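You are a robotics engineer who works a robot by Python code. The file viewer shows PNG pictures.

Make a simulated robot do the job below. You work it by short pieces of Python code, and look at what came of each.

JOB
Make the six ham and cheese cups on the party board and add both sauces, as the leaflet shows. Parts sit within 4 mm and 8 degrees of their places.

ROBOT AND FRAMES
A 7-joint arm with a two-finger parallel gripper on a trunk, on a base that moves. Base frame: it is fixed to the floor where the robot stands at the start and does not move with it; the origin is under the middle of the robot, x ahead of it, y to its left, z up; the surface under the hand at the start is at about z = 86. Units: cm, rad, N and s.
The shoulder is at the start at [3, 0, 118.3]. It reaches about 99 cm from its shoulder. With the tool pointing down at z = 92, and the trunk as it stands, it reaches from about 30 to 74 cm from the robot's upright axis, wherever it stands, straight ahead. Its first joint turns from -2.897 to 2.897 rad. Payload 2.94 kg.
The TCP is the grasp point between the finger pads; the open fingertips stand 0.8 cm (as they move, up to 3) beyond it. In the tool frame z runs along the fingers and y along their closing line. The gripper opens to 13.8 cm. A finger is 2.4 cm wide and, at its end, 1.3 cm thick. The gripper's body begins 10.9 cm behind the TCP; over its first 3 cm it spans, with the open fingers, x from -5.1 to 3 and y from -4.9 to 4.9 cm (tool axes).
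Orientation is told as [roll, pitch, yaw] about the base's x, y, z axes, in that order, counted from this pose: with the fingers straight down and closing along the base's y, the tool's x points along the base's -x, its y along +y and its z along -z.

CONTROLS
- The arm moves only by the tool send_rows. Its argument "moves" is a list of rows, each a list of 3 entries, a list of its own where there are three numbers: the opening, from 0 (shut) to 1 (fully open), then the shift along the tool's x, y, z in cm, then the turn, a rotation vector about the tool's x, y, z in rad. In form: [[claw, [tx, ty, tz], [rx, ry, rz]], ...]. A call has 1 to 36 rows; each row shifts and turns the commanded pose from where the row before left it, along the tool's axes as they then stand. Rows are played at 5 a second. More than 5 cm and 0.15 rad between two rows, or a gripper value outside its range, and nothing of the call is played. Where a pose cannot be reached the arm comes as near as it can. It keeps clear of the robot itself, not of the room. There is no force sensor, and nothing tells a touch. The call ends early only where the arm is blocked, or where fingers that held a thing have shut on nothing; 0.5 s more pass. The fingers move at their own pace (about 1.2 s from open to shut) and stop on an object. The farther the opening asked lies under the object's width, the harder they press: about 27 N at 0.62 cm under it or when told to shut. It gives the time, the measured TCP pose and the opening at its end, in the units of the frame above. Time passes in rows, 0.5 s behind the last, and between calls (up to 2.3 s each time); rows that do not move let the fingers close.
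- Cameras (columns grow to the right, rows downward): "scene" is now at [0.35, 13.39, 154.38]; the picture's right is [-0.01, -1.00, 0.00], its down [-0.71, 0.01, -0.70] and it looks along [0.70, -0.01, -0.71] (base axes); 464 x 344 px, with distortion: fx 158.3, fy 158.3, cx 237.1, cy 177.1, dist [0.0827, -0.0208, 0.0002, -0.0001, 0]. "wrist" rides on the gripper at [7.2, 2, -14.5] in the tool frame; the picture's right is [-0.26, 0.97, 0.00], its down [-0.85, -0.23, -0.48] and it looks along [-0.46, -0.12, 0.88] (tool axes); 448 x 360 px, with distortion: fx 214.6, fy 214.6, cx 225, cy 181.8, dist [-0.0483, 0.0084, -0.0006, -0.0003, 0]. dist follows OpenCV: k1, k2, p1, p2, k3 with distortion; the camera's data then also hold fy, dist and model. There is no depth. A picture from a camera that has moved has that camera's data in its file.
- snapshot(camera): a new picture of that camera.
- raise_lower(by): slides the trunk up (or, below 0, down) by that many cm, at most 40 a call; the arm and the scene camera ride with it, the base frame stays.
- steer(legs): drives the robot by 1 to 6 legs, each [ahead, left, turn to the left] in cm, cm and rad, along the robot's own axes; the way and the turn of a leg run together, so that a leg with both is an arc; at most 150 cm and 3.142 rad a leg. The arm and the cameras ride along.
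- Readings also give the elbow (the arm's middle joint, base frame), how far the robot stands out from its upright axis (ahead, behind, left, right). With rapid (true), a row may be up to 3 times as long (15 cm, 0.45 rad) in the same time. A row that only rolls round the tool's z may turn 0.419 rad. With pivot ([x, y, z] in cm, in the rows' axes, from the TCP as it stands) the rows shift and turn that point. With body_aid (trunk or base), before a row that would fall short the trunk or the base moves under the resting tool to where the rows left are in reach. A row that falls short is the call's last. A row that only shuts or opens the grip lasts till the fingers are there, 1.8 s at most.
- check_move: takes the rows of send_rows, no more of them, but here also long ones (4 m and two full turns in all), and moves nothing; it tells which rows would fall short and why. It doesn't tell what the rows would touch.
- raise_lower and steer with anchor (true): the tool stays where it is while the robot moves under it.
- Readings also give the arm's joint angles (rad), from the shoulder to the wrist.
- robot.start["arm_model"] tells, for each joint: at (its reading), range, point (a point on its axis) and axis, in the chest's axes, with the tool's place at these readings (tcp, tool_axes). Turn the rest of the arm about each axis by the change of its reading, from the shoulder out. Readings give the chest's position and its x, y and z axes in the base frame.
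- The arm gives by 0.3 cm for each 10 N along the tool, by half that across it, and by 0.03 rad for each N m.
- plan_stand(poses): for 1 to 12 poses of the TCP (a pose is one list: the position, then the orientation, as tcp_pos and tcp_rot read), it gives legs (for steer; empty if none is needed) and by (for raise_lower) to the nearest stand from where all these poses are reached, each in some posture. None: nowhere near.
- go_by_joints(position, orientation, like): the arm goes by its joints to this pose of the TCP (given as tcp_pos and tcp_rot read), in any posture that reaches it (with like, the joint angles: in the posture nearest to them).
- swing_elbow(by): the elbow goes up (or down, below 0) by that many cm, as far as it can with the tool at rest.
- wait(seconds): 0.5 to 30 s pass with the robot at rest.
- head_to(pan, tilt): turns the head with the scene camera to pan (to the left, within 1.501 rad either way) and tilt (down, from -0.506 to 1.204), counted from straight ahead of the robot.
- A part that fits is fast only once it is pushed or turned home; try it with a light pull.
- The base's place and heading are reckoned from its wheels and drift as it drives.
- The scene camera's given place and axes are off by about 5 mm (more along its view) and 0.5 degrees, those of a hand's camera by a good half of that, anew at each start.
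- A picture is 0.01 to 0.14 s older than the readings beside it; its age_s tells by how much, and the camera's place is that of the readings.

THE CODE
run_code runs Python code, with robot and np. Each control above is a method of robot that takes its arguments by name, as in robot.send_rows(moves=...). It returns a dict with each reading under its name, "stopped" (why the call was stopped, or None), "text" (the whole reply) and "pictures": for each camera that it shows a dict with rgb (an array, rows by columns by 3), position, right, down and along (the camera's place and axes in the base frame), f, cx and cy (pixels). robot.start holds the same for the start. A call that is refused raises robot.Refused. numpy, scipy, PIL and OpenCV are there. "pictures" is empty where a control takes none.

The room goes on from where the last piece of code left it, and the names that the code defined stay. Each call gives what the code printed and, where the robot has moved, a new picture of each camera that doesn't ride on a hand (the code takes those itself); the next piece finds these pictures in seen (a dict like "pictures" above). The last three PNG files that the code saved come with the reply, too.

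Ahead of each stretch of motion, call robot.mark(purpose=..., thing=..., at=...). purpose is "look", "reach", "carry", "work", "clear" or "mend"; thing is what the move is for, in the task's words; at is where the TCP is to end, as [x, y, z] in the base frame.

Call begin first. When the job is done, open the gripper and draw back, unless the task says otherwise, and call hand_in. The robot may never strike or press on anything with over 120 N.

Request:
begin()

```text
The code runs in /workdir/runs/start0.
t: 0.0
tcp_pos: [38.61, -19.5, 116.6]
tcp_rot: [0.0, 0.001, 0.0]
gripper_width: 13.81
joint angles: [0.094, 0.105, -0.436, 1.859, 0.047, 1.189, -0.546]
elbow: [9.66, -2.21, 154.1]
trunk travel left (down, up): [-40.3, 5.1]
robot x, y, heading: [0.05, -0.04, -0.001]
stands out: [43.7, 28.3, 28.3, 28.8]
chest position: [-0.02, 0.01, 118.36]
chest axes: [[1.0, 0.0, 0.0], [0.0, 1.0, 0.0], [0.0, 0.0, 1.0]]
head pan, tilt: [-0.014, 0.792]
at 0 s; pictures: scene
```

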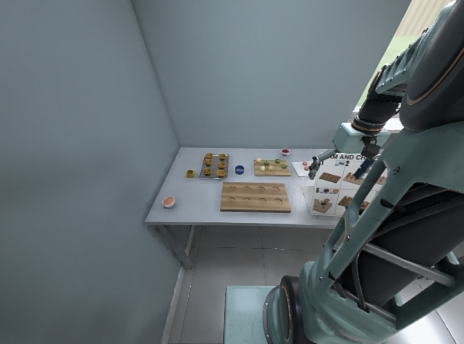

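```python
from PIL import Image
import cv2, os
print(robot.start.keys())
for k,v in robot.start.items():
    if k not in('pictures',): print(k, v)
p=robot.start['pictures']['scene']
print({k:v for k,v in p.items() if k!='rgb'})
def save(p,name,box=None,s=3):
    im=p['rgb'] if isinstance(p,dict) else p
    im=np.asarray(im).astype(np.uint8)
    if box: im=im[box[1]:box[3],box[0]:box[2]]
    Image.fromarray(im).resize((int(im.shape[1]*s),int(im.shape[0]*s)),Image.LANCZOS).save(name)
save(p,'a.png',(140,130,400,240),5)
w=robot.snapshot(camera='wrist')
print(w['text'])
w=w['pictures']['wrist']
print({k:v for k,v in w.items() if k!='rgb'})
save(w,'b.png')
```

```text
dict_keys(['stopped', 'text', 't', 'tcp_pos', 'tcp_rot', 'gripper_width', 'joint angles', 'elbow', 'trunk travel left (down, up)', 'robot x, y, heading', 'stands out', 'chest position', 'chest axes', 'head pan, tilt', 'pictures', 'arm_model'])
stopped None
text t: 0.0
tcp_pos: [38.61, -19.5, 116.6]
tcp_rot: [0.0, 0.001, 0.0]
gripper_width: 13.81
joint angles: [0.094, 0.105, -0.436, 1.859, 0.047, 1.189, -0.546]
elbow: [9.66, -2.21, 154.1]
trunk travel left (down, up): [-40.3, 5.1]
robot x, y, heading: [0.05, -0.04, -0.001]
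stands out: [43.7, 28.3, 28.3, 28.8]
chest position: [-0.02, 0.01, 118.36]
chest axes: [[1.0, 0.0, 0.0], [0.0, 1.0, 0.0], [0.0, 0.0, 1.0]]
head pan, tilt: [-0.014, 0.792]
t 0.0
tcp_pos [38.61, -19.5, 116.6]
tcp_rot [0.0, 0.001, 0.0]
gripper_width 13.81
joint angles [0.094, 0.105, -0.436, 1.859, 0.047, 1.189, -0.546]
elbow [9.66, -2.21, 154.1]
trunk travel left (down, up) [-40.3, 5.1]
robot x, y, heading [0.05, -0.04, -0.001]
stands out [43.7, 28.3, 28.3, 28.8]
chest position [-0.02, 0.01, 118.36]
chest axes [[1.0, 0.0, 0.0], [0.0, 1.0, 0.0], [0.0, 0.0, 1.0]]
head pan, tilt [-0.014, 0.792]
arm_model {'at': [0.09495, 0.10489, -0.43616, 1.85808, 0.048, 1.18857, -0.54681], 'range': [[-2.86234, 2.86234], [-1.46608, 2.05949], [-2.56563, 2.56563], [0.03491, 2.56563], [-2.86234, 2.86234], [-2.00713, 2.00713], [-3.00197, 3.00197]], 'point': [[3.0, 0.0, -14.0], [3.0, 0.0, 0.0], [4.13, -0.11, 10.74], [9.69, -2.09, 35.48], [19.74, -8.01, 34.47], [38.6, -19.49, 25.6], [38.6, -19.49, 18.6]], 'axis': [[0.0, 0.0, -1.0], [0.0948, 0.9955, 0.0], [0.1042, -0.0099, 0.9945], [0.5041, 0.8625, -0.0442], [0.7927, -0.4824, -0.3728], [0.5199, 0.8542, 0.0002], [0.0002, 0.0001, -1.0]], 'slides': [False, False, False, False, False, False, False], 'tcp': [38.61, -19.49, -1.6], 'tool_axes': [[-1.0, 0.0, -0.0002], [0.0, 1.0, 0.0001], [0.0002, 0.0001, -1.0]]}
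{'position': array([  0.35,  13.39, 154.38]), 'right': array([-0.0132, -0.9999,  0.    ]), 'down': array([-0.7118,  0.0094, -0.7023]), 'along': array([ 0.7023, -0.0093, -0.7119]), 'f': 158.3, 'cx': 237.1, 'cy': 177.1, 'fy': 158.3, 'dist': array([ 0.0827, -0.0208,  0.0002, -0.0001,  0.    ]), 'model': 'radial', 'age_s': 0.039}
taken
{'position': array([ 31.37, -17.39, 131.15]), 'right': array([ 0.2625,  0.965 , -0.0022]), 'down': array([ 0.8493, -0.2299,  0.4753]), 'along': array([ 0.4581, -0.1267, -0.8798]), 'f': 214.6, 'cx': 225.0, 'cy': 181.8, 'fy': 214.6, 'dist': array([-0.0483,  0.0084, -0.0006, -0.0003,  0.    ]), 'model': 'radial', 'age_s': 0.044}
at 0 s; pictures: a.png, b.png
```

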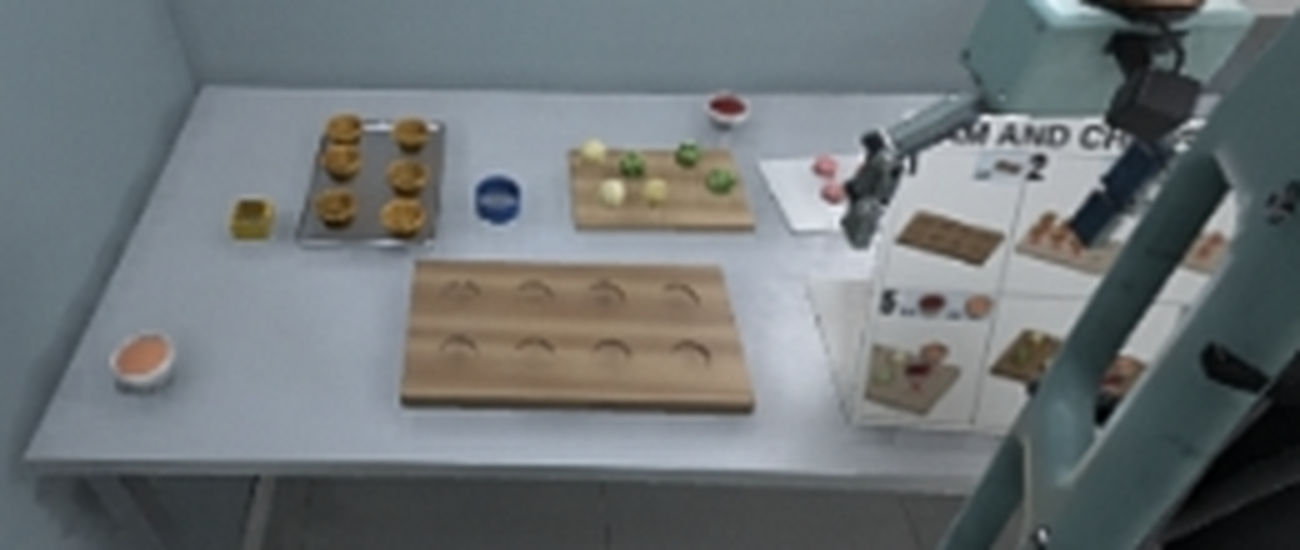

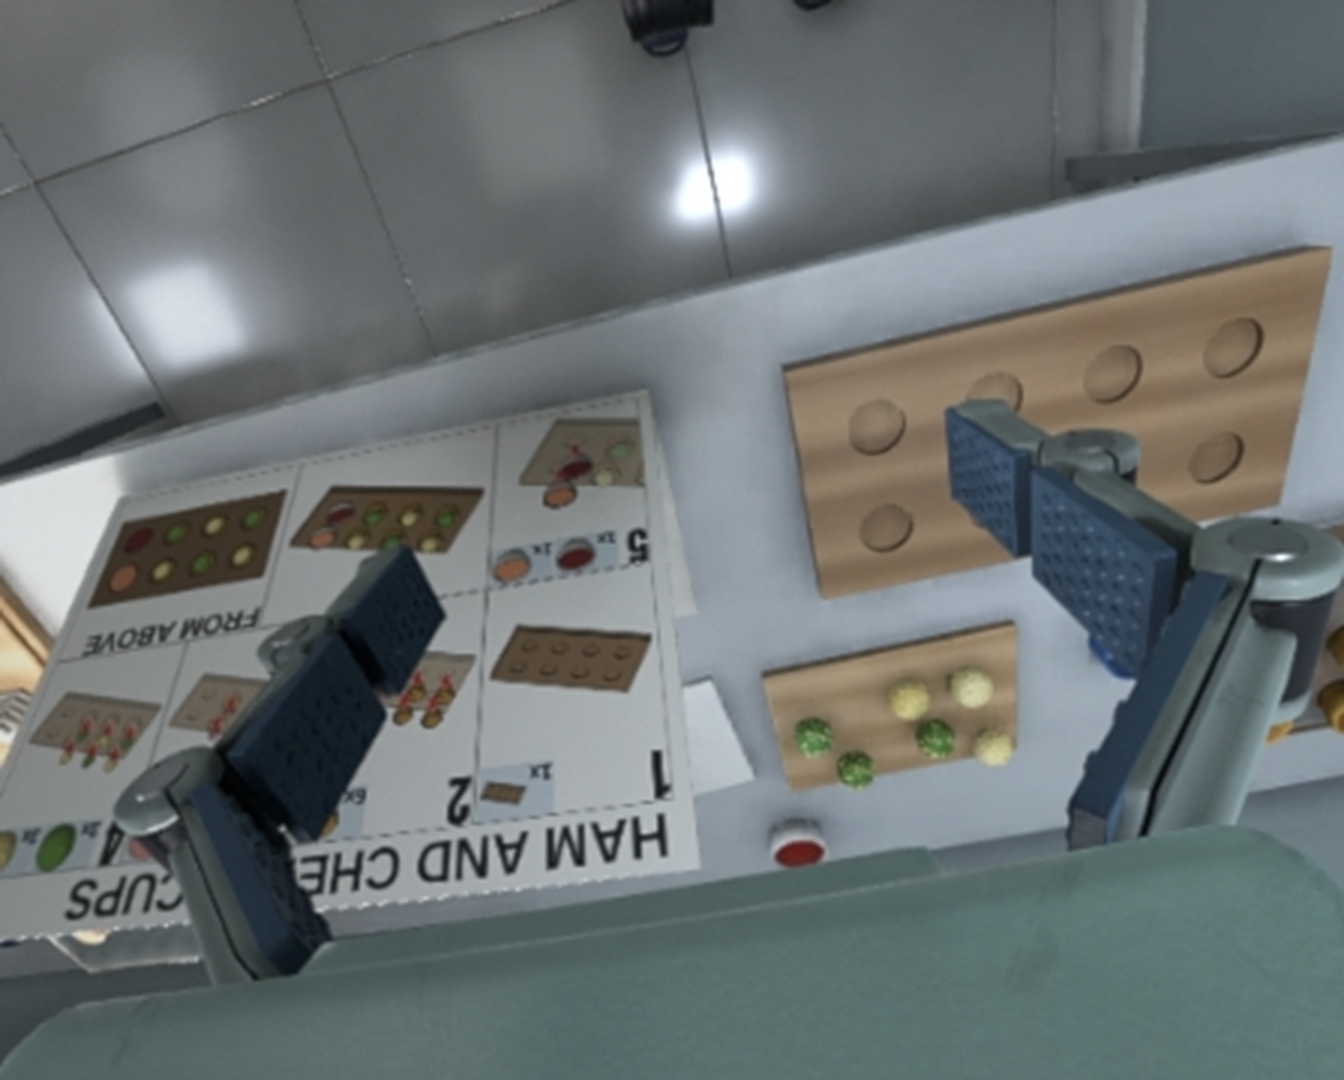

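```python
from scipy.spatial.transform import Rotation as Rot
def snap(cam,n=1):
    ps=[robot.snapshot(camera=cam)['pictures'][cam] for _ in range(n)]
    p=dict(ps[-1]); p['rgb']=np.clip(np.round(np.mean([q['rgb'].astype(float) for q in ps],0)),0,255).astype(np.uint8)
    return p
def K(p): return np.array([[p['f'],0,p['cx']],[0,p.get('fy',p['f']),p['cy']],[0,0,1.]])
def Rc(p):
    R=np.array([p['right'],p['down'],p['along']],float).T
    u,s,vt=np.linalg.svd(R); return u@vt
def ray(p,uv):
    uv=np.array(uv,float).reshape(-1,1,2)
    n=cv2.undistortPoints(uv,K(p),np.array(p['dist'],float)).reshape(-1,2)
    d=np.c_[n,np.ones(len(n))]@Rc(p).T
    return d/np.linalg.norm(d,axis=1,keepdims=True)
def hit(p,uv,z):
    d=ray(p,uv); o=np.array(p['position'],float)
    return (o+d*((z-o[2])/d[:,2:3])).squeeze()
def proj(p,X):
    X=np.array(X,float).reshape(-1,3)
    c=(X-np.array(p['position']))@Rc(p)
    x=c[:,0]/c[:,2]; y=c[:,1]/c[:,2]; k1,k2,p1,p2,k3=p['dist']
    r2=x*x+y*y; f=1+k1*r2+k2*r2**2+k3*r2**3
    xd=x*f+2*p1*x*y+p2*(r2+2*x*x); yd=y*f+p1*(r2+2*y*y)+2*p2*x*y
    return np.c_[xd*p['f']+p['cx'],yd*p.get('fy',p['f'])+p['cy']].squeeze()
def ortho(p,x0,x1,y0,y1,z,s=20,name=None,grid=0):
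    xs=np.arange(x1,x0,-1/s); ys=np.arange(y1,y0,-1/s)
    X,Y=np.meshgrid(xs,ys,indexing='ij')
    uv=proj(p,np.c_[X.ravel(),Y.ravel(),np.full(X.size,z)]).reshape(*X.shape,2).astype(np.float32)
    im=cv2.remap(np.asarray(p['rgb']).astype(np.uint8),uv[...,0],uv[...,1],cv2.INTER_CUBIC)
    if grid:
        im=im.copy()
        for x in np.arange(np.ceil(x0/grid)*grid,x1,grid):
            r=int((x1-x)*s); cv2.line(im,(0,r),(12,r),(255,0,0),1); cv2.putText(im,'%g'%x,(14,r+4),0,0.4,(255,0,0),1)
            for y in np.arange(np.ceil(y0/grid)*grid,y1,grid):
                cv2.circle(im,(int((y1-y)*s),r),1,(255,0,0),-1)
        for y in np.arange(np.ceil(y0/grid)*grid,y1,grid):
            c=int((y1-y)*s); cv2.line(im,(c,0),(c,12),(255,0,0),1); cv2.putText(im,'%g'%y,(c-8,24),0,0.4,(255,0,0),1)
    if name: Image.fromarray(im).save(name)
    return im
W0=snap('wrist',8); S0=snap('scene',8)
im=W0['rgb'][::-1,::-1]
save(im,'a.png',(200,40,448,240),6)
save(im,'b.png',(270,140,448,215),9)
ortho(S0,30,100,-50,70,86,12,'c.png',5)
```

```text
at 0 s; pictures: a.png, b.png, c.png
```

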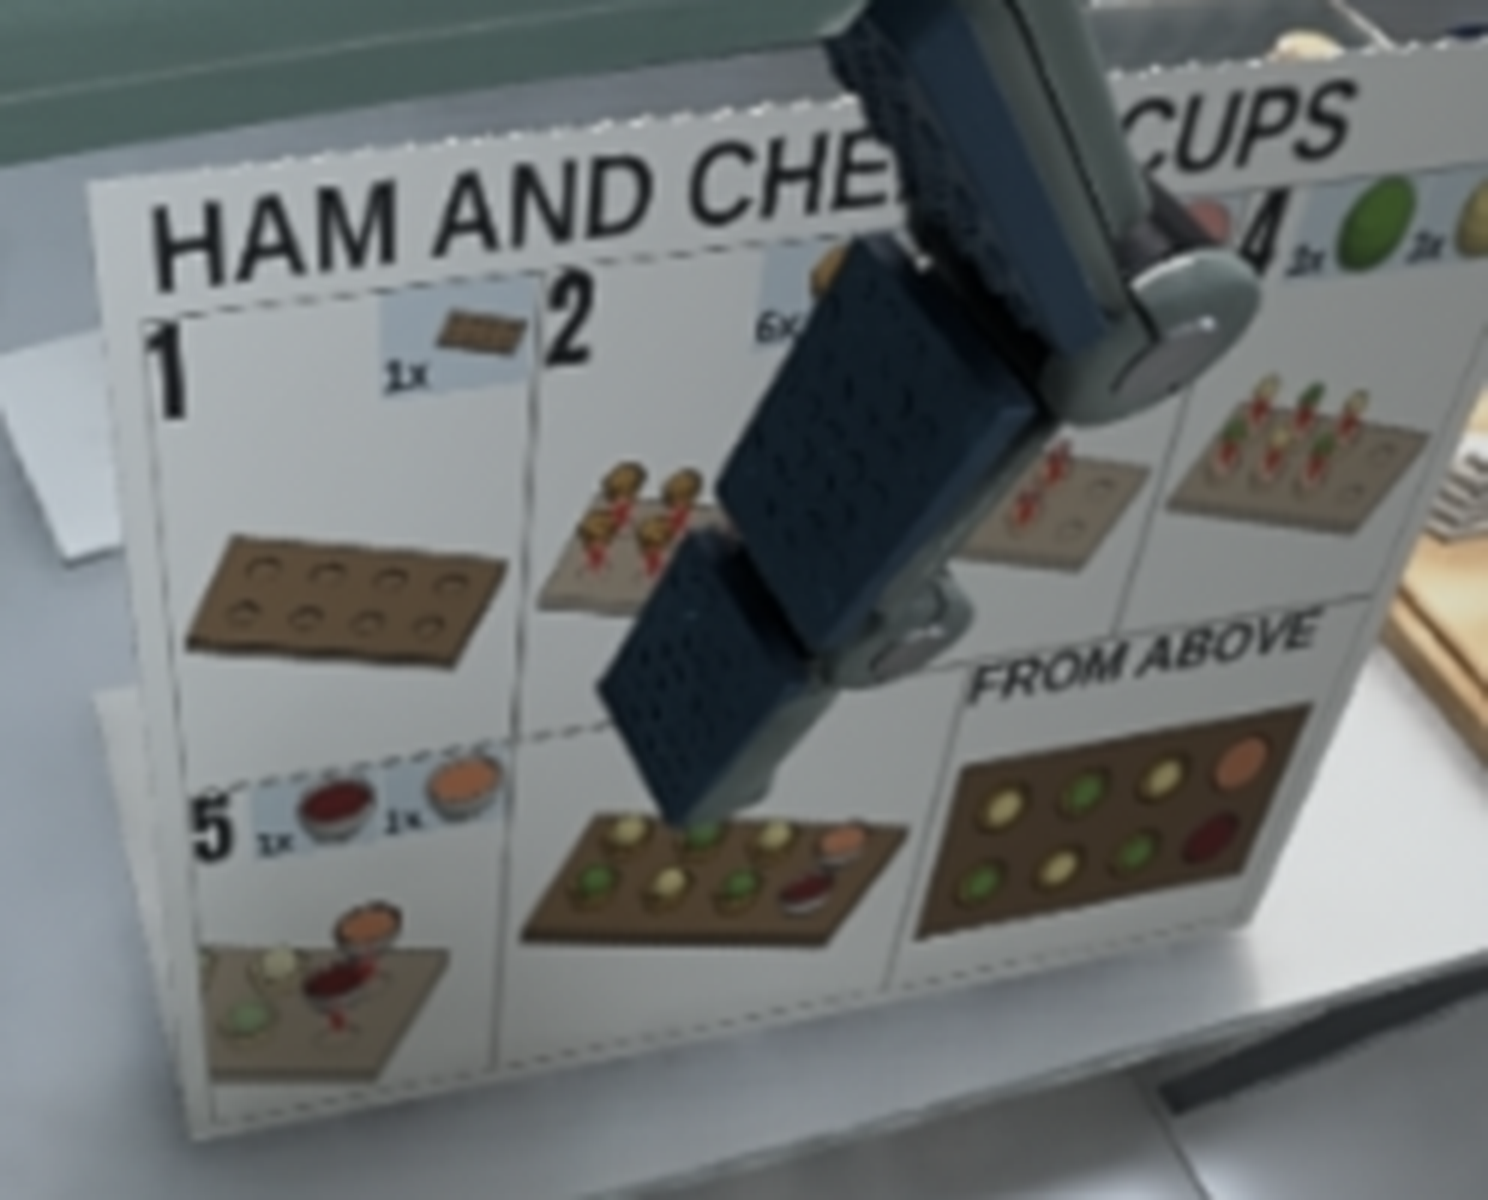

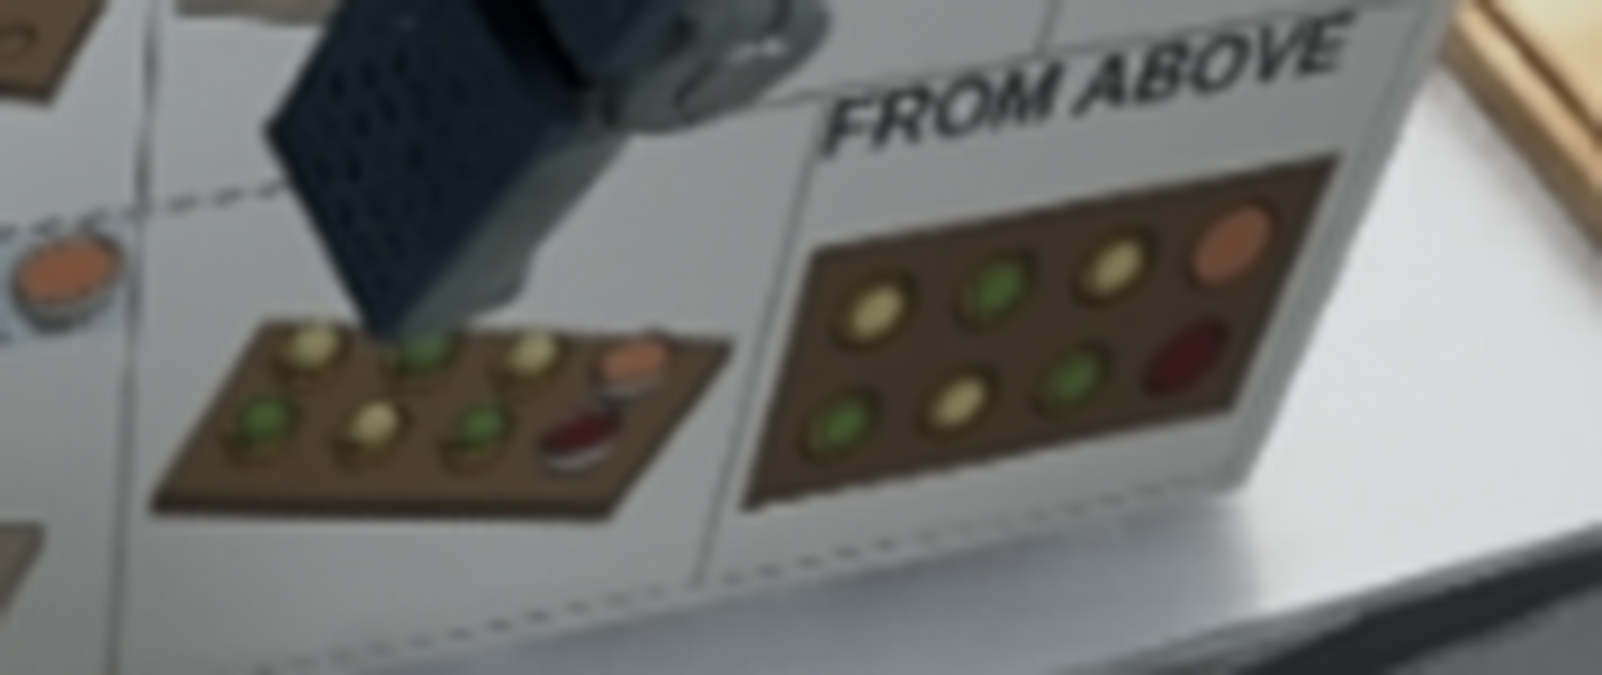

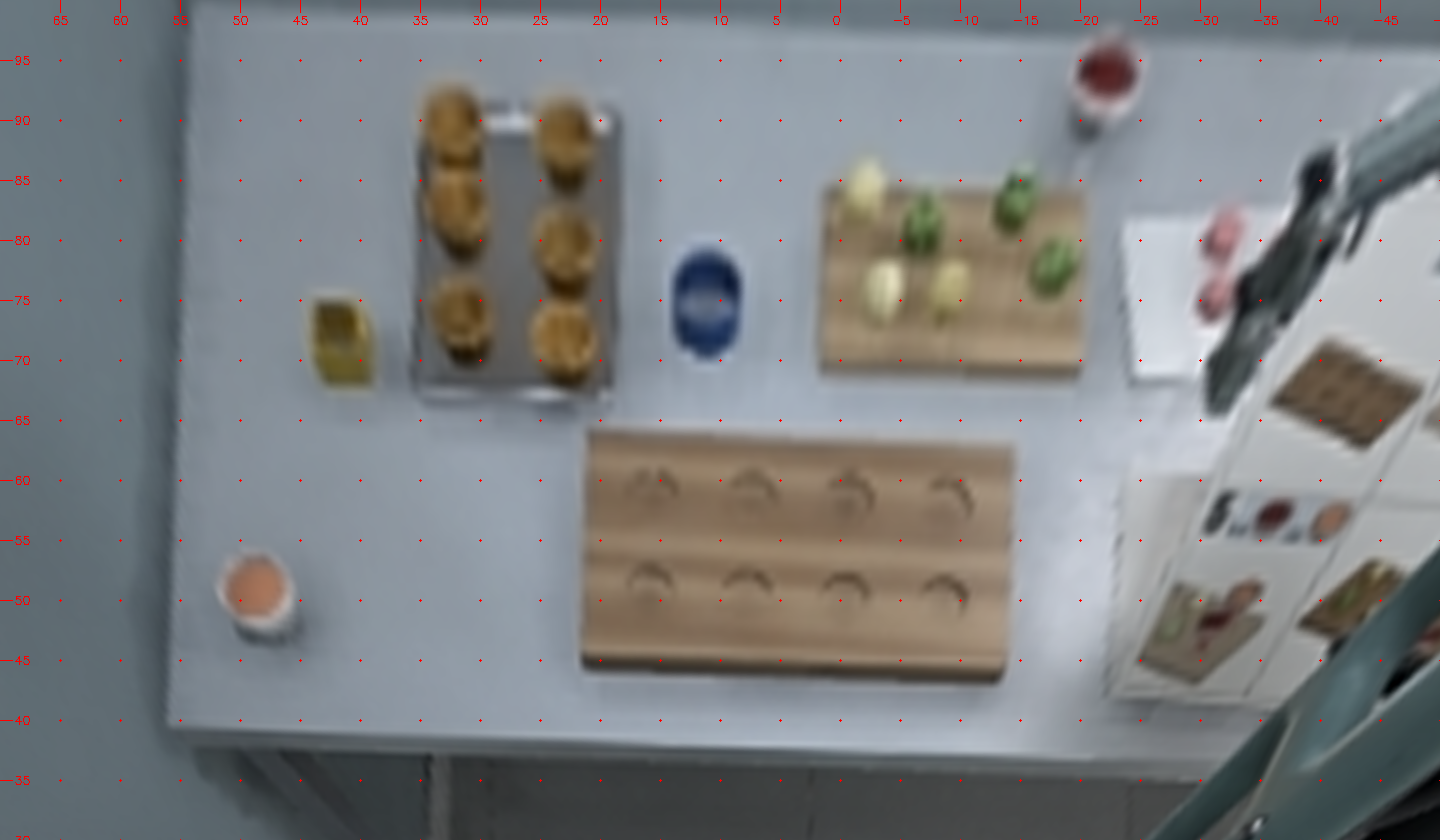

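```python
def crop(p,box,s,name,step=10):
    im=np.asarray(p['rgb']).astype(np.uint8)[box[1]:box[3],box[0]:box[2]]
    im=cv2.resize(im,None,fx=s,fy=s,interpolation=cv2.INTER_CUBIC)
    for u in range((box[0]//step+1)*step,box[2],step):
        c=int((u-box[0]+.5)*s); cv2.line(im,(c,0),(c,8),(255,0,0),1); cv2.putText(im,str(u),(c-12,20),0,0.4,(255,0,0),1)
    for v in range((box[1]//step+1)*step,box[3],step):
        r=int((v-box[1]+.5)*s); cv2.line(im,(0,r),(8,r),(255,0,0),1); cv2.putText(im,str(v),(10,r+4),0,0.4,(255,0,0),1)
    if name: Image.fromarray(im).save(name)
    return im
def tri(obs):
    A=np.zeros((3,3));b=np.zeros(3)
    for p,uv in obs:
        d=ray(p,uv)[0]; M=np.eye(3)-np.outer(d,d); A+=M; b+=M@np.array(p['position'])
    X=np.linalg.solve(A,b)
    return X,[np.round(proj(p,X)-uv,2) for p,uv in obs]
np.set_printoptions(precision=2,suppress=True,linewidth=150)
f5=lambda x,y:(140+x/5-.5,130+y/5-.5); f3=lambda x,y:(x/3-.5,y/3-.5)
for n,a,b in [('board near right top',(754,402),(786,371)),('board near left top',(401,396),(1331,252)),('far right',(721,266),(822,599)),('small near left',(576,226),(1018,626)),('small near right',(755,226),(764,678)),('paper near left',(792,231),(711,680)),('paper far left',(759,160),(753,779)),('leaf bottom',(855,424),(648,391)),('leaf back',(808,281),(695,613)),('red',(727,105),(798,850))]:
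    print(n,*tri([(S0,f5(*a)),(W0,f3(*b))]))
print(hit(W0,f3(665,50),0),hit(W0,f3(812,8),0))
save(S0,'a.png',None,3)
crop(S0,(280,120,420,240),9,'b.png')
```

```text
board near right top [ 43.   -12.98  88.08] [array([0.22, 0.25]), array([0.56, 0.49])]
board near left top [43.83 21.31 88.77] [array([-0.1 , -0.28]), array([-0.53, -0.58])]
far right [ 61.17 -13.7   88.1 ] [array([-0.12, -0.29]), array([-0.41, -0.62])]
small near left [68.65  1.89 87.38] [array([-0.07, -0.37]), array([-0.45, -0.83])]
small near right [ 69.07 -19.83  86.63] [array([-0.1 , -0.31]), array([-0.36, -0.67])]
paper near left [ 69.08 -24.56  85.55] [array([-0.06, -0.14]), array([-0.17, -0.3 ])]
paper far left [ 81.13 -23.32  86.84] [array([-0.02, -0.23]), array([-0.16, -0.51])]
leaf bottom [ 42.15 -22.65  85.99] [array([-0.3 , -0.24]), array([-0.64, -0.43])]
leaf back [ 61.71 -24.31  85.01] [array([-0.3, -0.5]), array([-0.78, -1.01])]
red [ 90.27 -20.73  88.95] [array([ 0.01, -0.08]), array([-0.03, -0.18])]
[  8.47 -13.43   0.  ] [ 9.14 11.27  0.  ]
at 0 s; pictures: a.png, b.png
```

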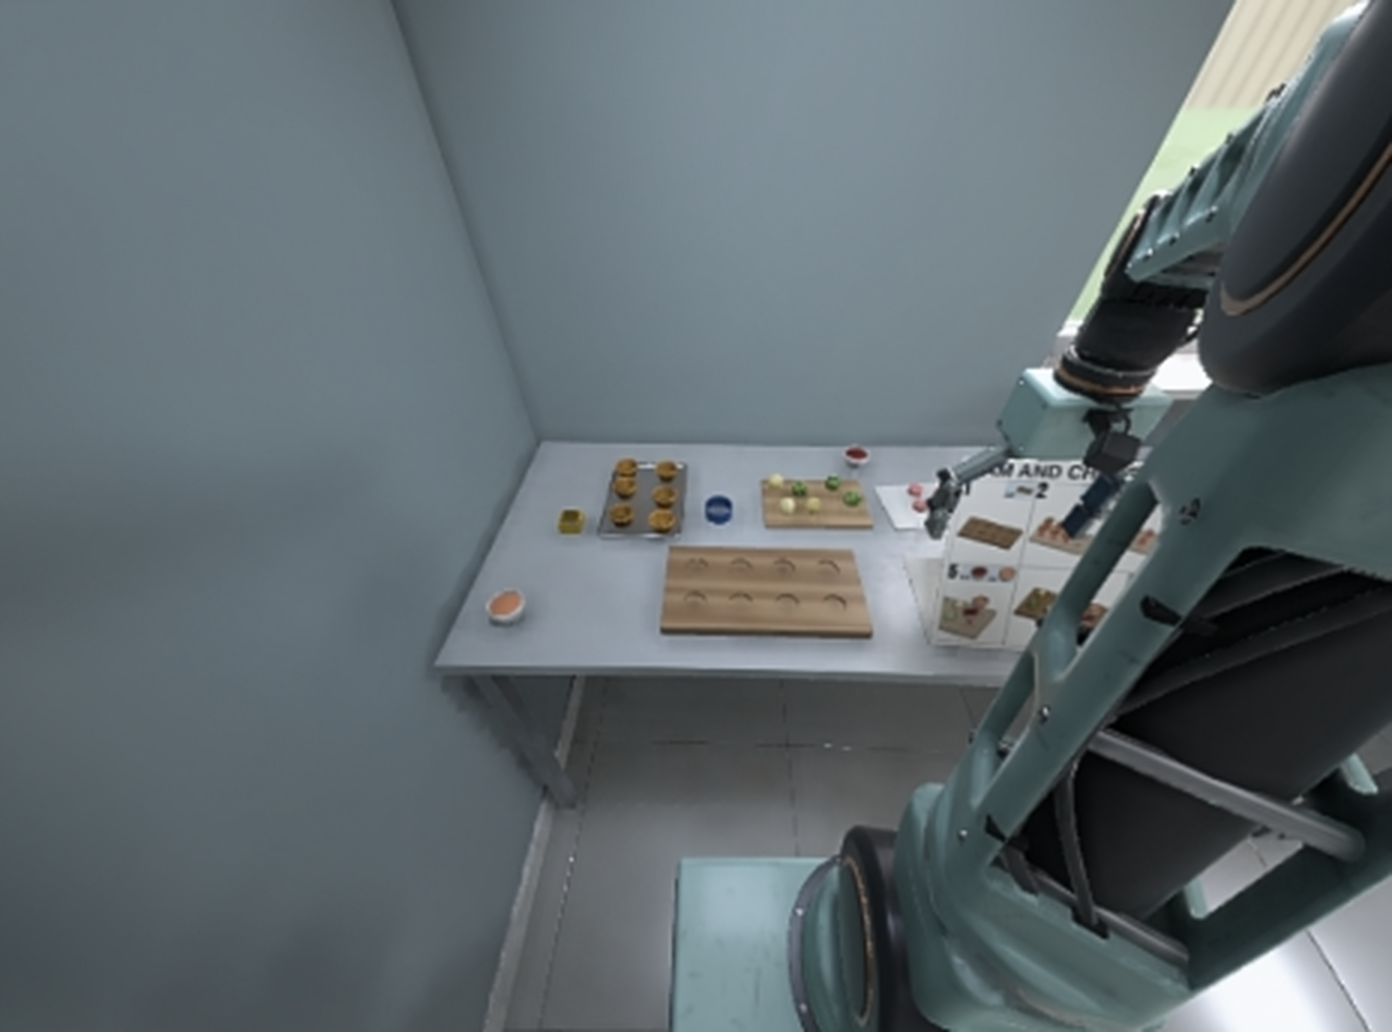

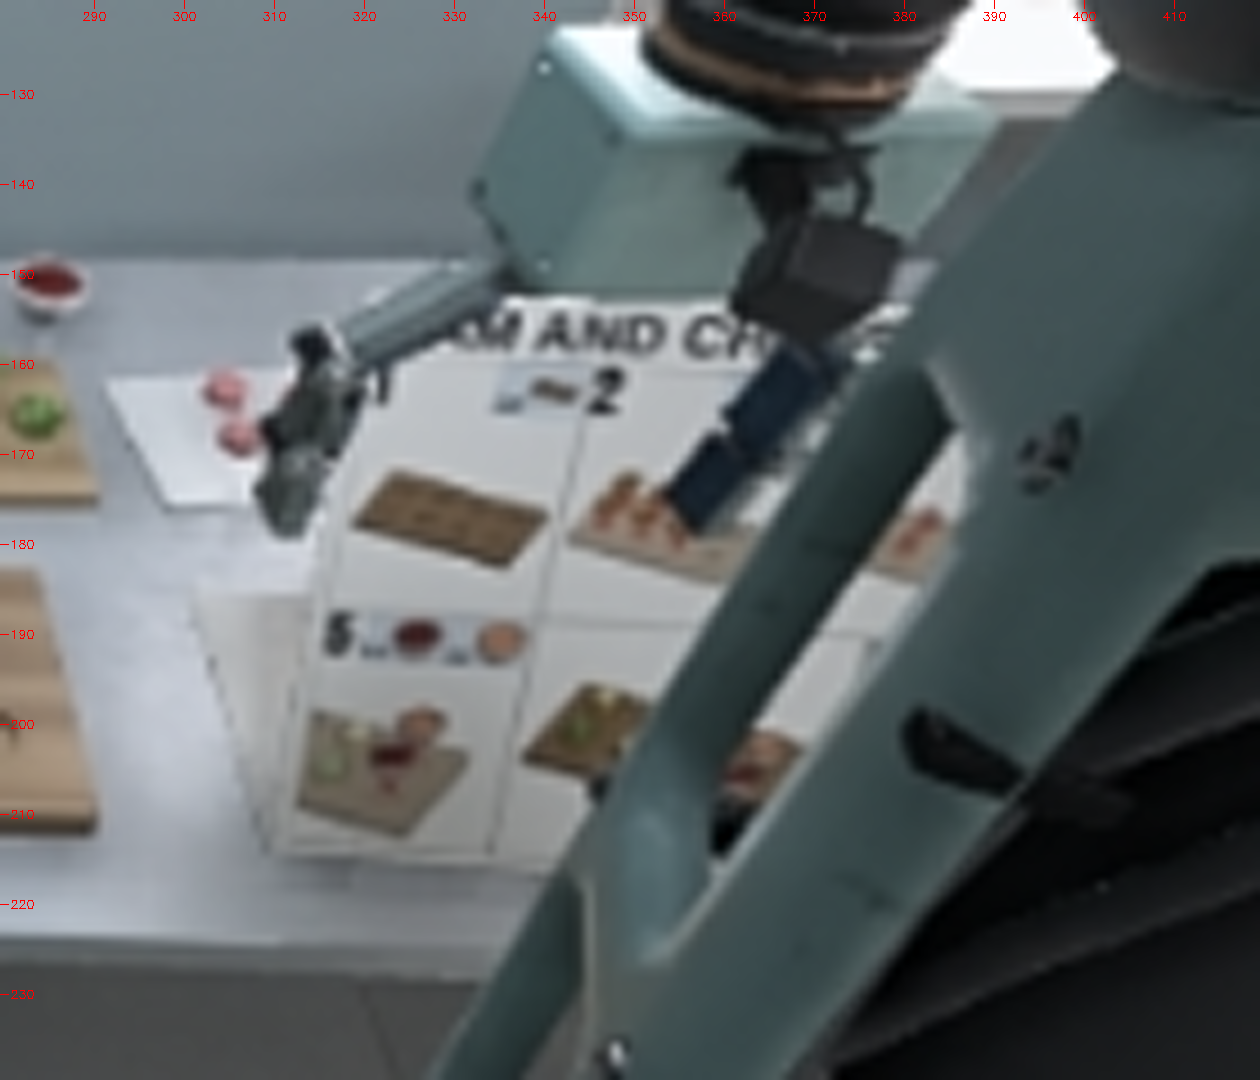

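```python
f9=lambda x,y:(280+x/9-.5,120+y/9-.5)
print('2',*tri([(S0,f9(607,392)),(W0,f3(459,799))]))
print('5',*tri([(S0,f9(338,635)),(W0,f3(637,546))]))
a=tri([(S0,f9(607,392)),(W0,f3(459,799))])[0]; b=hit(W0,f3(648,391),86); c=hit(W0,f3(122,497),86)
n=np.cross(a-b,c-b)
def hitp(p,uv,n,a):
    d=ray(p,uv)[0];o=np.array(p['position']);return o+d*((a-o)@n)/(d@n)
print(b,c,hitp(W0,f3(699,868),n,a),hitp(W0,f3(5,938),n,a))
poses=[[86,31,89,0,0,0],[85,22,89,0,0,0],[48.5,0,90,0,0,0],[48.5,7,90,0,0,0],[78,-40,87,0,0,0],[90,-21,88,0,0,0],[48,46.5,88,0,0,0]]
print(robot.plan_stand(poses=poses)['text'])
for p in poses: print(robot.plan_stand(poses=[p])['text'])
AM=robot.start['arm_model']
def fk(q,all=False):
    R=np.eye(3);t=np.zeros(3);pts=[]
    for i in range(7):
        p=np.array(AM['point'][i]);ax=np.array(AM['axis'][i]);ax/=np.linalg.norm(ax)
        pts.append(R@p+t)
        Ri=Rot.from_rotvec(ax*(q[i]-AM['at'][i])).as_matrix()
        t=t+R@(p-Ri@p);R=R@Ri
    T=R@np.array(AM['tcp'])+t; RT=R@np.array(AM['tool_axes']).T
    return (T,RT,np.array(pts)) if all else (T,RT)
print(fk([0]*7,True))
```

```text
2 [ 57.29 -37.78 105.48] [array([-0.31, -0.44]), array([-0.79, -1.11])]
5 [ 48.85 -24.81  96.11] [array([-0.11, -0.11]), array([-0.27, -0.23])]
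[ 42.27 -22.55  86.  ] [ 39.1  -65.08  86.  ] [ 61.65 -24.44 109.54] [ 58.43 -68.09 109.58]
legs: [[37.5, 0.0, 0.0]]
by: -30.0
legs: [[37.5, 15.0, 0.0]]
by: -30.0
legs: [[22.5, 15.0, 0.0]]
by: 0.0
legs: []
by: 0.0
legs: []
by: 0.0
legs: [[22.5, -22.5, 0.0]]
by: 0.0
legs: [[37.5, -15.0, 0.0]]
by: -30.0
legs: [[7.5, 7.5, 0.0]]
by: 0.0
(array([ 3.01, -0.  , 98.2 ]), array([[ 1., -0.,  0.],
       [ 0.,  1.,  0.],
       [-0., -0.,  1.]]), array([[  3.  ,   0.  , -14.  ],
       [  3.  ,   0.  ,   0.  ],
       [  3.  ,  -0.  ,  10.8 ],
       [  6.43,  -0.  ,  36.  ],
       [  3.01,   0.  ,  47.2 ],
       [  3.01,   0.  ,  71.  ],
       [  3.01,   0.  ,  78.  ]]))
at 0 s; pictures: scene
```

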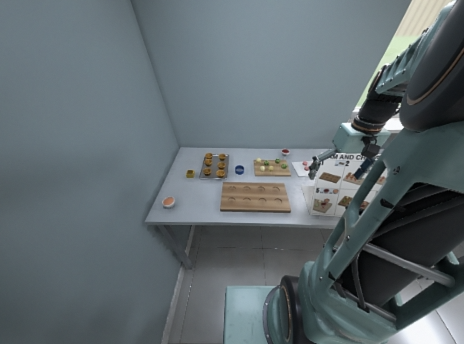

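```python
R0=np.diag([-1.,1,-1])
def Rof(rpy): return Rot.from_euler('xyz',rpy).as_matrix()@R0
ST={'r':robot.start,'g':1.0}
LOG=[]
def upd(r):
    ST['r']=r
    print('t',r['t'],'pos',r['tcp_pos'],'rot',r['tcp_rot'],'w',r['gripper_width'],'stopped',r['stopped'])
    if r['stopped']: print(r['text'])
    return r
def cur(): return np.array(ST['r']['tcp_pos'],float),Rof(ST['r']['tcp_rot'])
def path_pts(P,rad):
    P=[np.array(p,float) for p in P]; out=[P[0]]; key=[0]
    def line(b):
        a=out[-1];n=max(2,int(np.linalg.norm(b-a)/0.05))
        out.extend([a+(b-a)*t for t in np.linspace(0,1,n)[1:]])
    for i in range(1,len(P)-1):
        a,b,c=P[i-1],P[i],P[i+1]; la,lc=np.linalg.norm(a-b),np.linalg.norm(c-b)
        r=rad[i-1] if hasattr(rad,'__len__') else rad
        ra=min(r,la*(0.6 if i==1 else .5)); rc=min(r,lc*(0.6 if i==len(P)-2 else .5))
        s=b+(a-b)/la*ra; e=b+(c-b)/lc*rc
        line(s)
        ts=np.linspace(0,1,81)[1:]
        key.append(len(out)+40)
        out.extend([(1-t)**2*s+2*t*(1-t)*b+t*t*e for t in ts])
    line(P[-1]); key.append(len(out)-1)
    out=np.array(out); S=np.r_[0,np.cumsum(np.linalg.norm(np.diff(out,axis=0),axis=1))]
    return out,S,S[key]
def plan(wps,rpy=None,w=None,rad=5,vmax=4.0,acc=1.2,dec=None,rspan=(0,1),gspan=(0,1),start=None):
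    p0,Ra=cur() if start is None else start
    Rb=Ra if rpy is None else Rof(rpy)
    pts,S,key=path_pts([p0]+list(wps),rad); L=max(S[-1],1e-6)
    dec=dec or acc
    s=np.linspace(0,L,2001); sm=(s[1:]+s[:-1])/2
    v=np.minimum(vmax,np.minimum(np.sqrt(2*acc*sm),np.sqrt(2*dec*(L-sm))))
    T=np.r_[0,np.cumsum(np.diff(s)/v)]
    rv=Rot.from_matrix(Ra.T@Rb).as_rotvec()
    g0=ST['g']; g1=g0 if w is None else w/13.8
    n=max(1,int(np.ceil(T[-1])))
    while True:
        ss=np.interp(np.linspace(0,T[-1],n+1),T,s)
        rows=[];pp,Rp=p0,Ra;ok=True
        for x in ss[1:]:
            p=np.array([np.interp(x,S,pts[:,k]) for k in range(3)])
            f=np.clip((x/L-rspan[0])/(rspan[1]-rspan[0]),0,1)
            R=Ra@Rot.from_rotvec(rv*f).as_matrix()
            fg=np.clip((x/L-gspan[0])/(gspan[1]-gspan[0]),0,1)
            d=Rp.T@(p-pp); dr=Rot.from_matrix(Rp.T@R).as_rotvec()
            if np.linalg.norm(dr)>0.14: ok=False
            rows.append([float(g0+(g1-g0)*fg),d.tolist(),dr.tolist()]);pp,Rp=p,R
        if ok: return rows
        n+=1
def send(rows):
    for i in range(0,len(rows),36):
        r=robot.send_rows(moves=rows[i:i+36]); ST['g']=rows[i:i+36][-1][0]; upd(r)
        if r['stopped']: raise RuntimeError(r['stopped'])
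    return r
def go(wps,rpy=None,w=None,**k): return send(plan(wps,rpy,w,**k))
def griprow(w): return [w/13.8,[0,0,0],[0,0,0]]
PIC={}
def wsnap(name,n=4):
    p=snap('wrist',n); p['tcp']=np.array(ST['r']['tcp_pos']); p['rot']=np.array(ST['r']['tcp_rot']); p['w']=ST['r']['gripper_width']; PIC[name]=p; return p
W0.update(tcp=np.array(robot.start['tcp_pos']),rot=np.array(robot.start['tcp_rot']),w=13.81); PIC['W0']=W0
robot.mark(purpose='look',thing='leaflet',at=[39.5,-17.5,116.6])
r=go([[39.5,-17.5,116.6]],[0,0,0],6.8,vmax=0.6)
print(r['text'],r['pictures'].keys())
W1=wsnap('W1',8)
save(W1['rgb'][::-1,::-1],'a.png',None,3)
save(W1['rgb'][::-1,::-1],'b.png',(300,50,448,170),9)
```

```text
t 1.4 pos [39.49, -17.44, 116.62] rot [-0.002, 0.001, 0.0] w 6.82 stopped None
t: 1.4
tcp_pos: [39.49, -17.44, 116.62]
tcp_rot: [-0.002, 0.001, 0.0]
gripper_width: 6.82
joint angles: [0.061, 0.098, -0.412, 1.864, 0.04, 1.187, -0.487]
elbow: [9.47, -1.52, 154.08]
joints allow a turn about the tool's z of: [3.491, -2.443]
trunk travel left (down, up): [-40.3, 5.1]
robot x, y, heading: [0.05, -0.04, -0.001]
stands out: [44.5, 28.3, 28.3, 28.3]
chest position: [-0.02, 0.01, 118.36]
chest axes: [[1.0, 0.0, 0.0], [0.0, 1.0, 0.0], [0.0, 0.0, 1.0]]
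head pan, tilt: [-0.014, 0.792] dict_keys([])
at 1 s; pictures: scene, a.png, b.png
```

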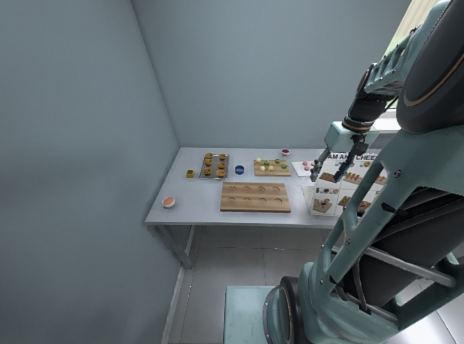

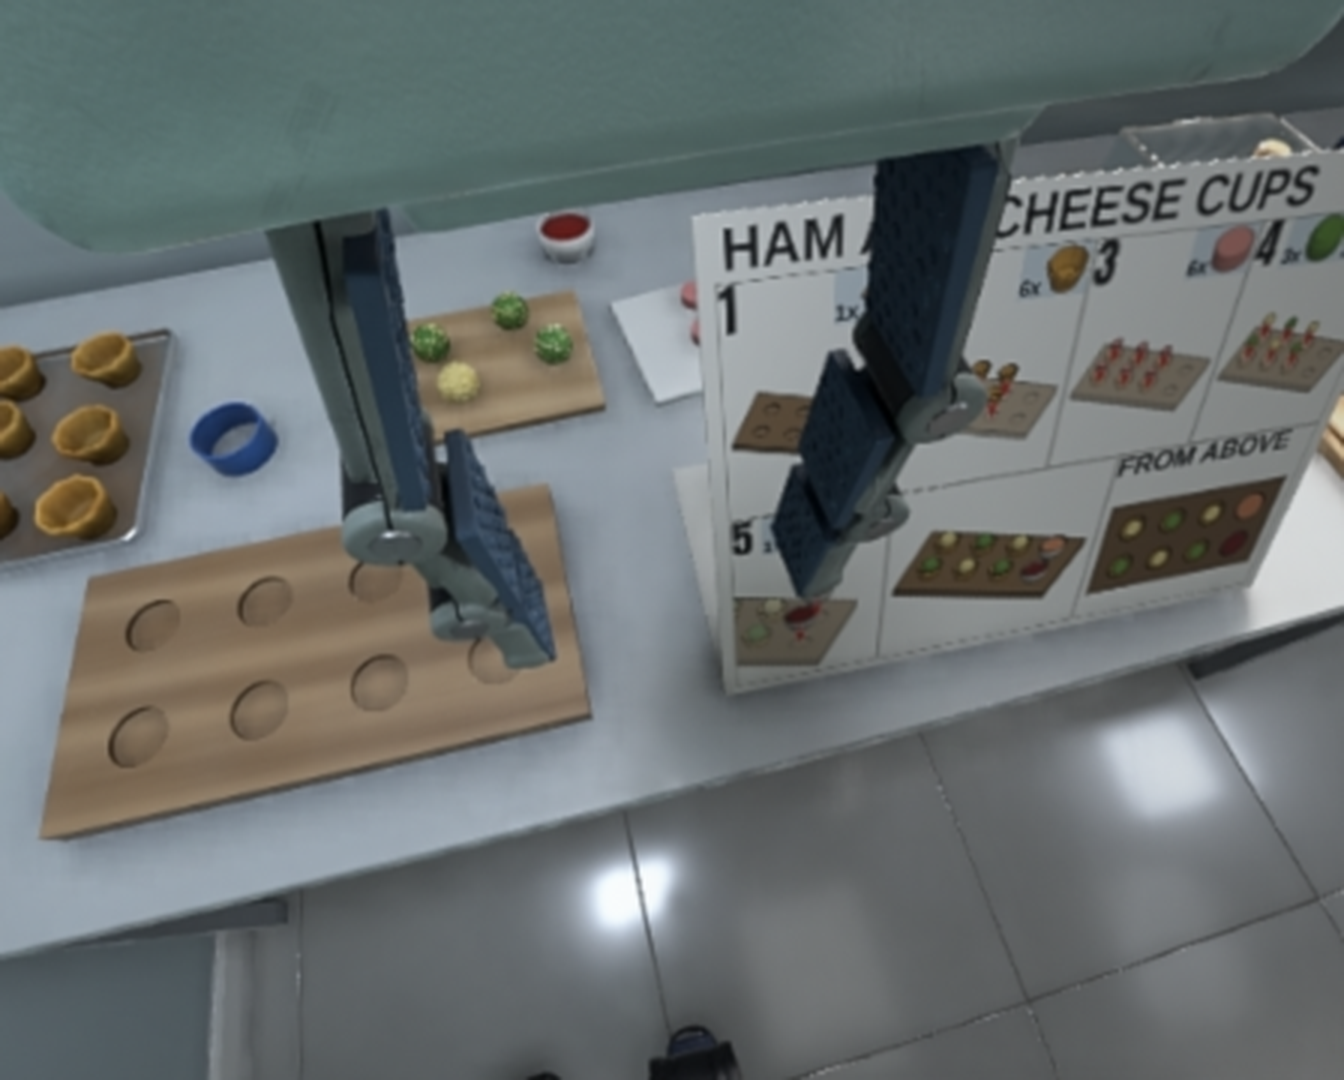

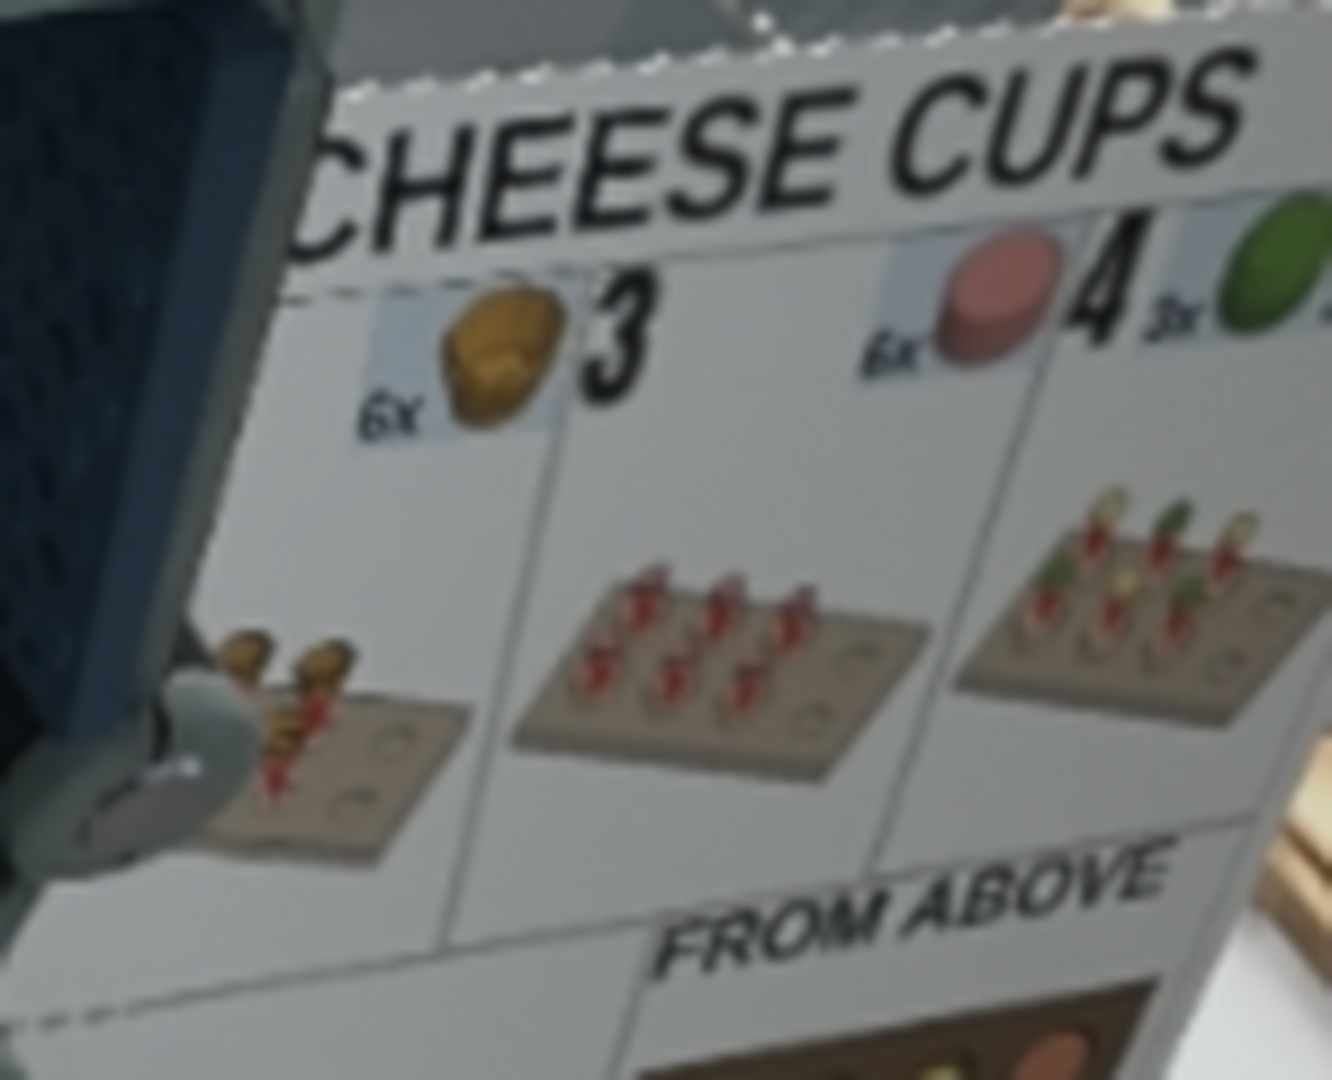

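```python
def tcam(p):
    R=Rof(p['rot']); q=dict(p); q['position']=R.T@(np.array(p['position'])-p['tcp'])
    for k in('right','down','along'): q[k]=R.T@np.array(p[k])
    return q
for p in (W0,W1):
    q=tcam(p); print(q['position'],np.round(Rc(q).T,4).tolist())
crop(W1,(130,130,340,260),7,'a.png')
crop(W0,(60,110,410,290),4,'b.png')
ortho(W1,40,92,-25,35,88,20,'c.png',2)
```

```text
[  7.25   2.11 -14.54] [[-0.2625, 0.9649, 0.002], [-0.8488, -0.2299, -0.4761], [-0.459, -0.1267, 0.8794]]
[  7.39   1.99 -14.59] [[-0.2614, 0.9652, -0.0009], [-0.8483, -0.2302, -0.4768], [-0.4605, -0.1239, 0.879]]
at 1 s; pictures: a.png, b.png, c.png
```

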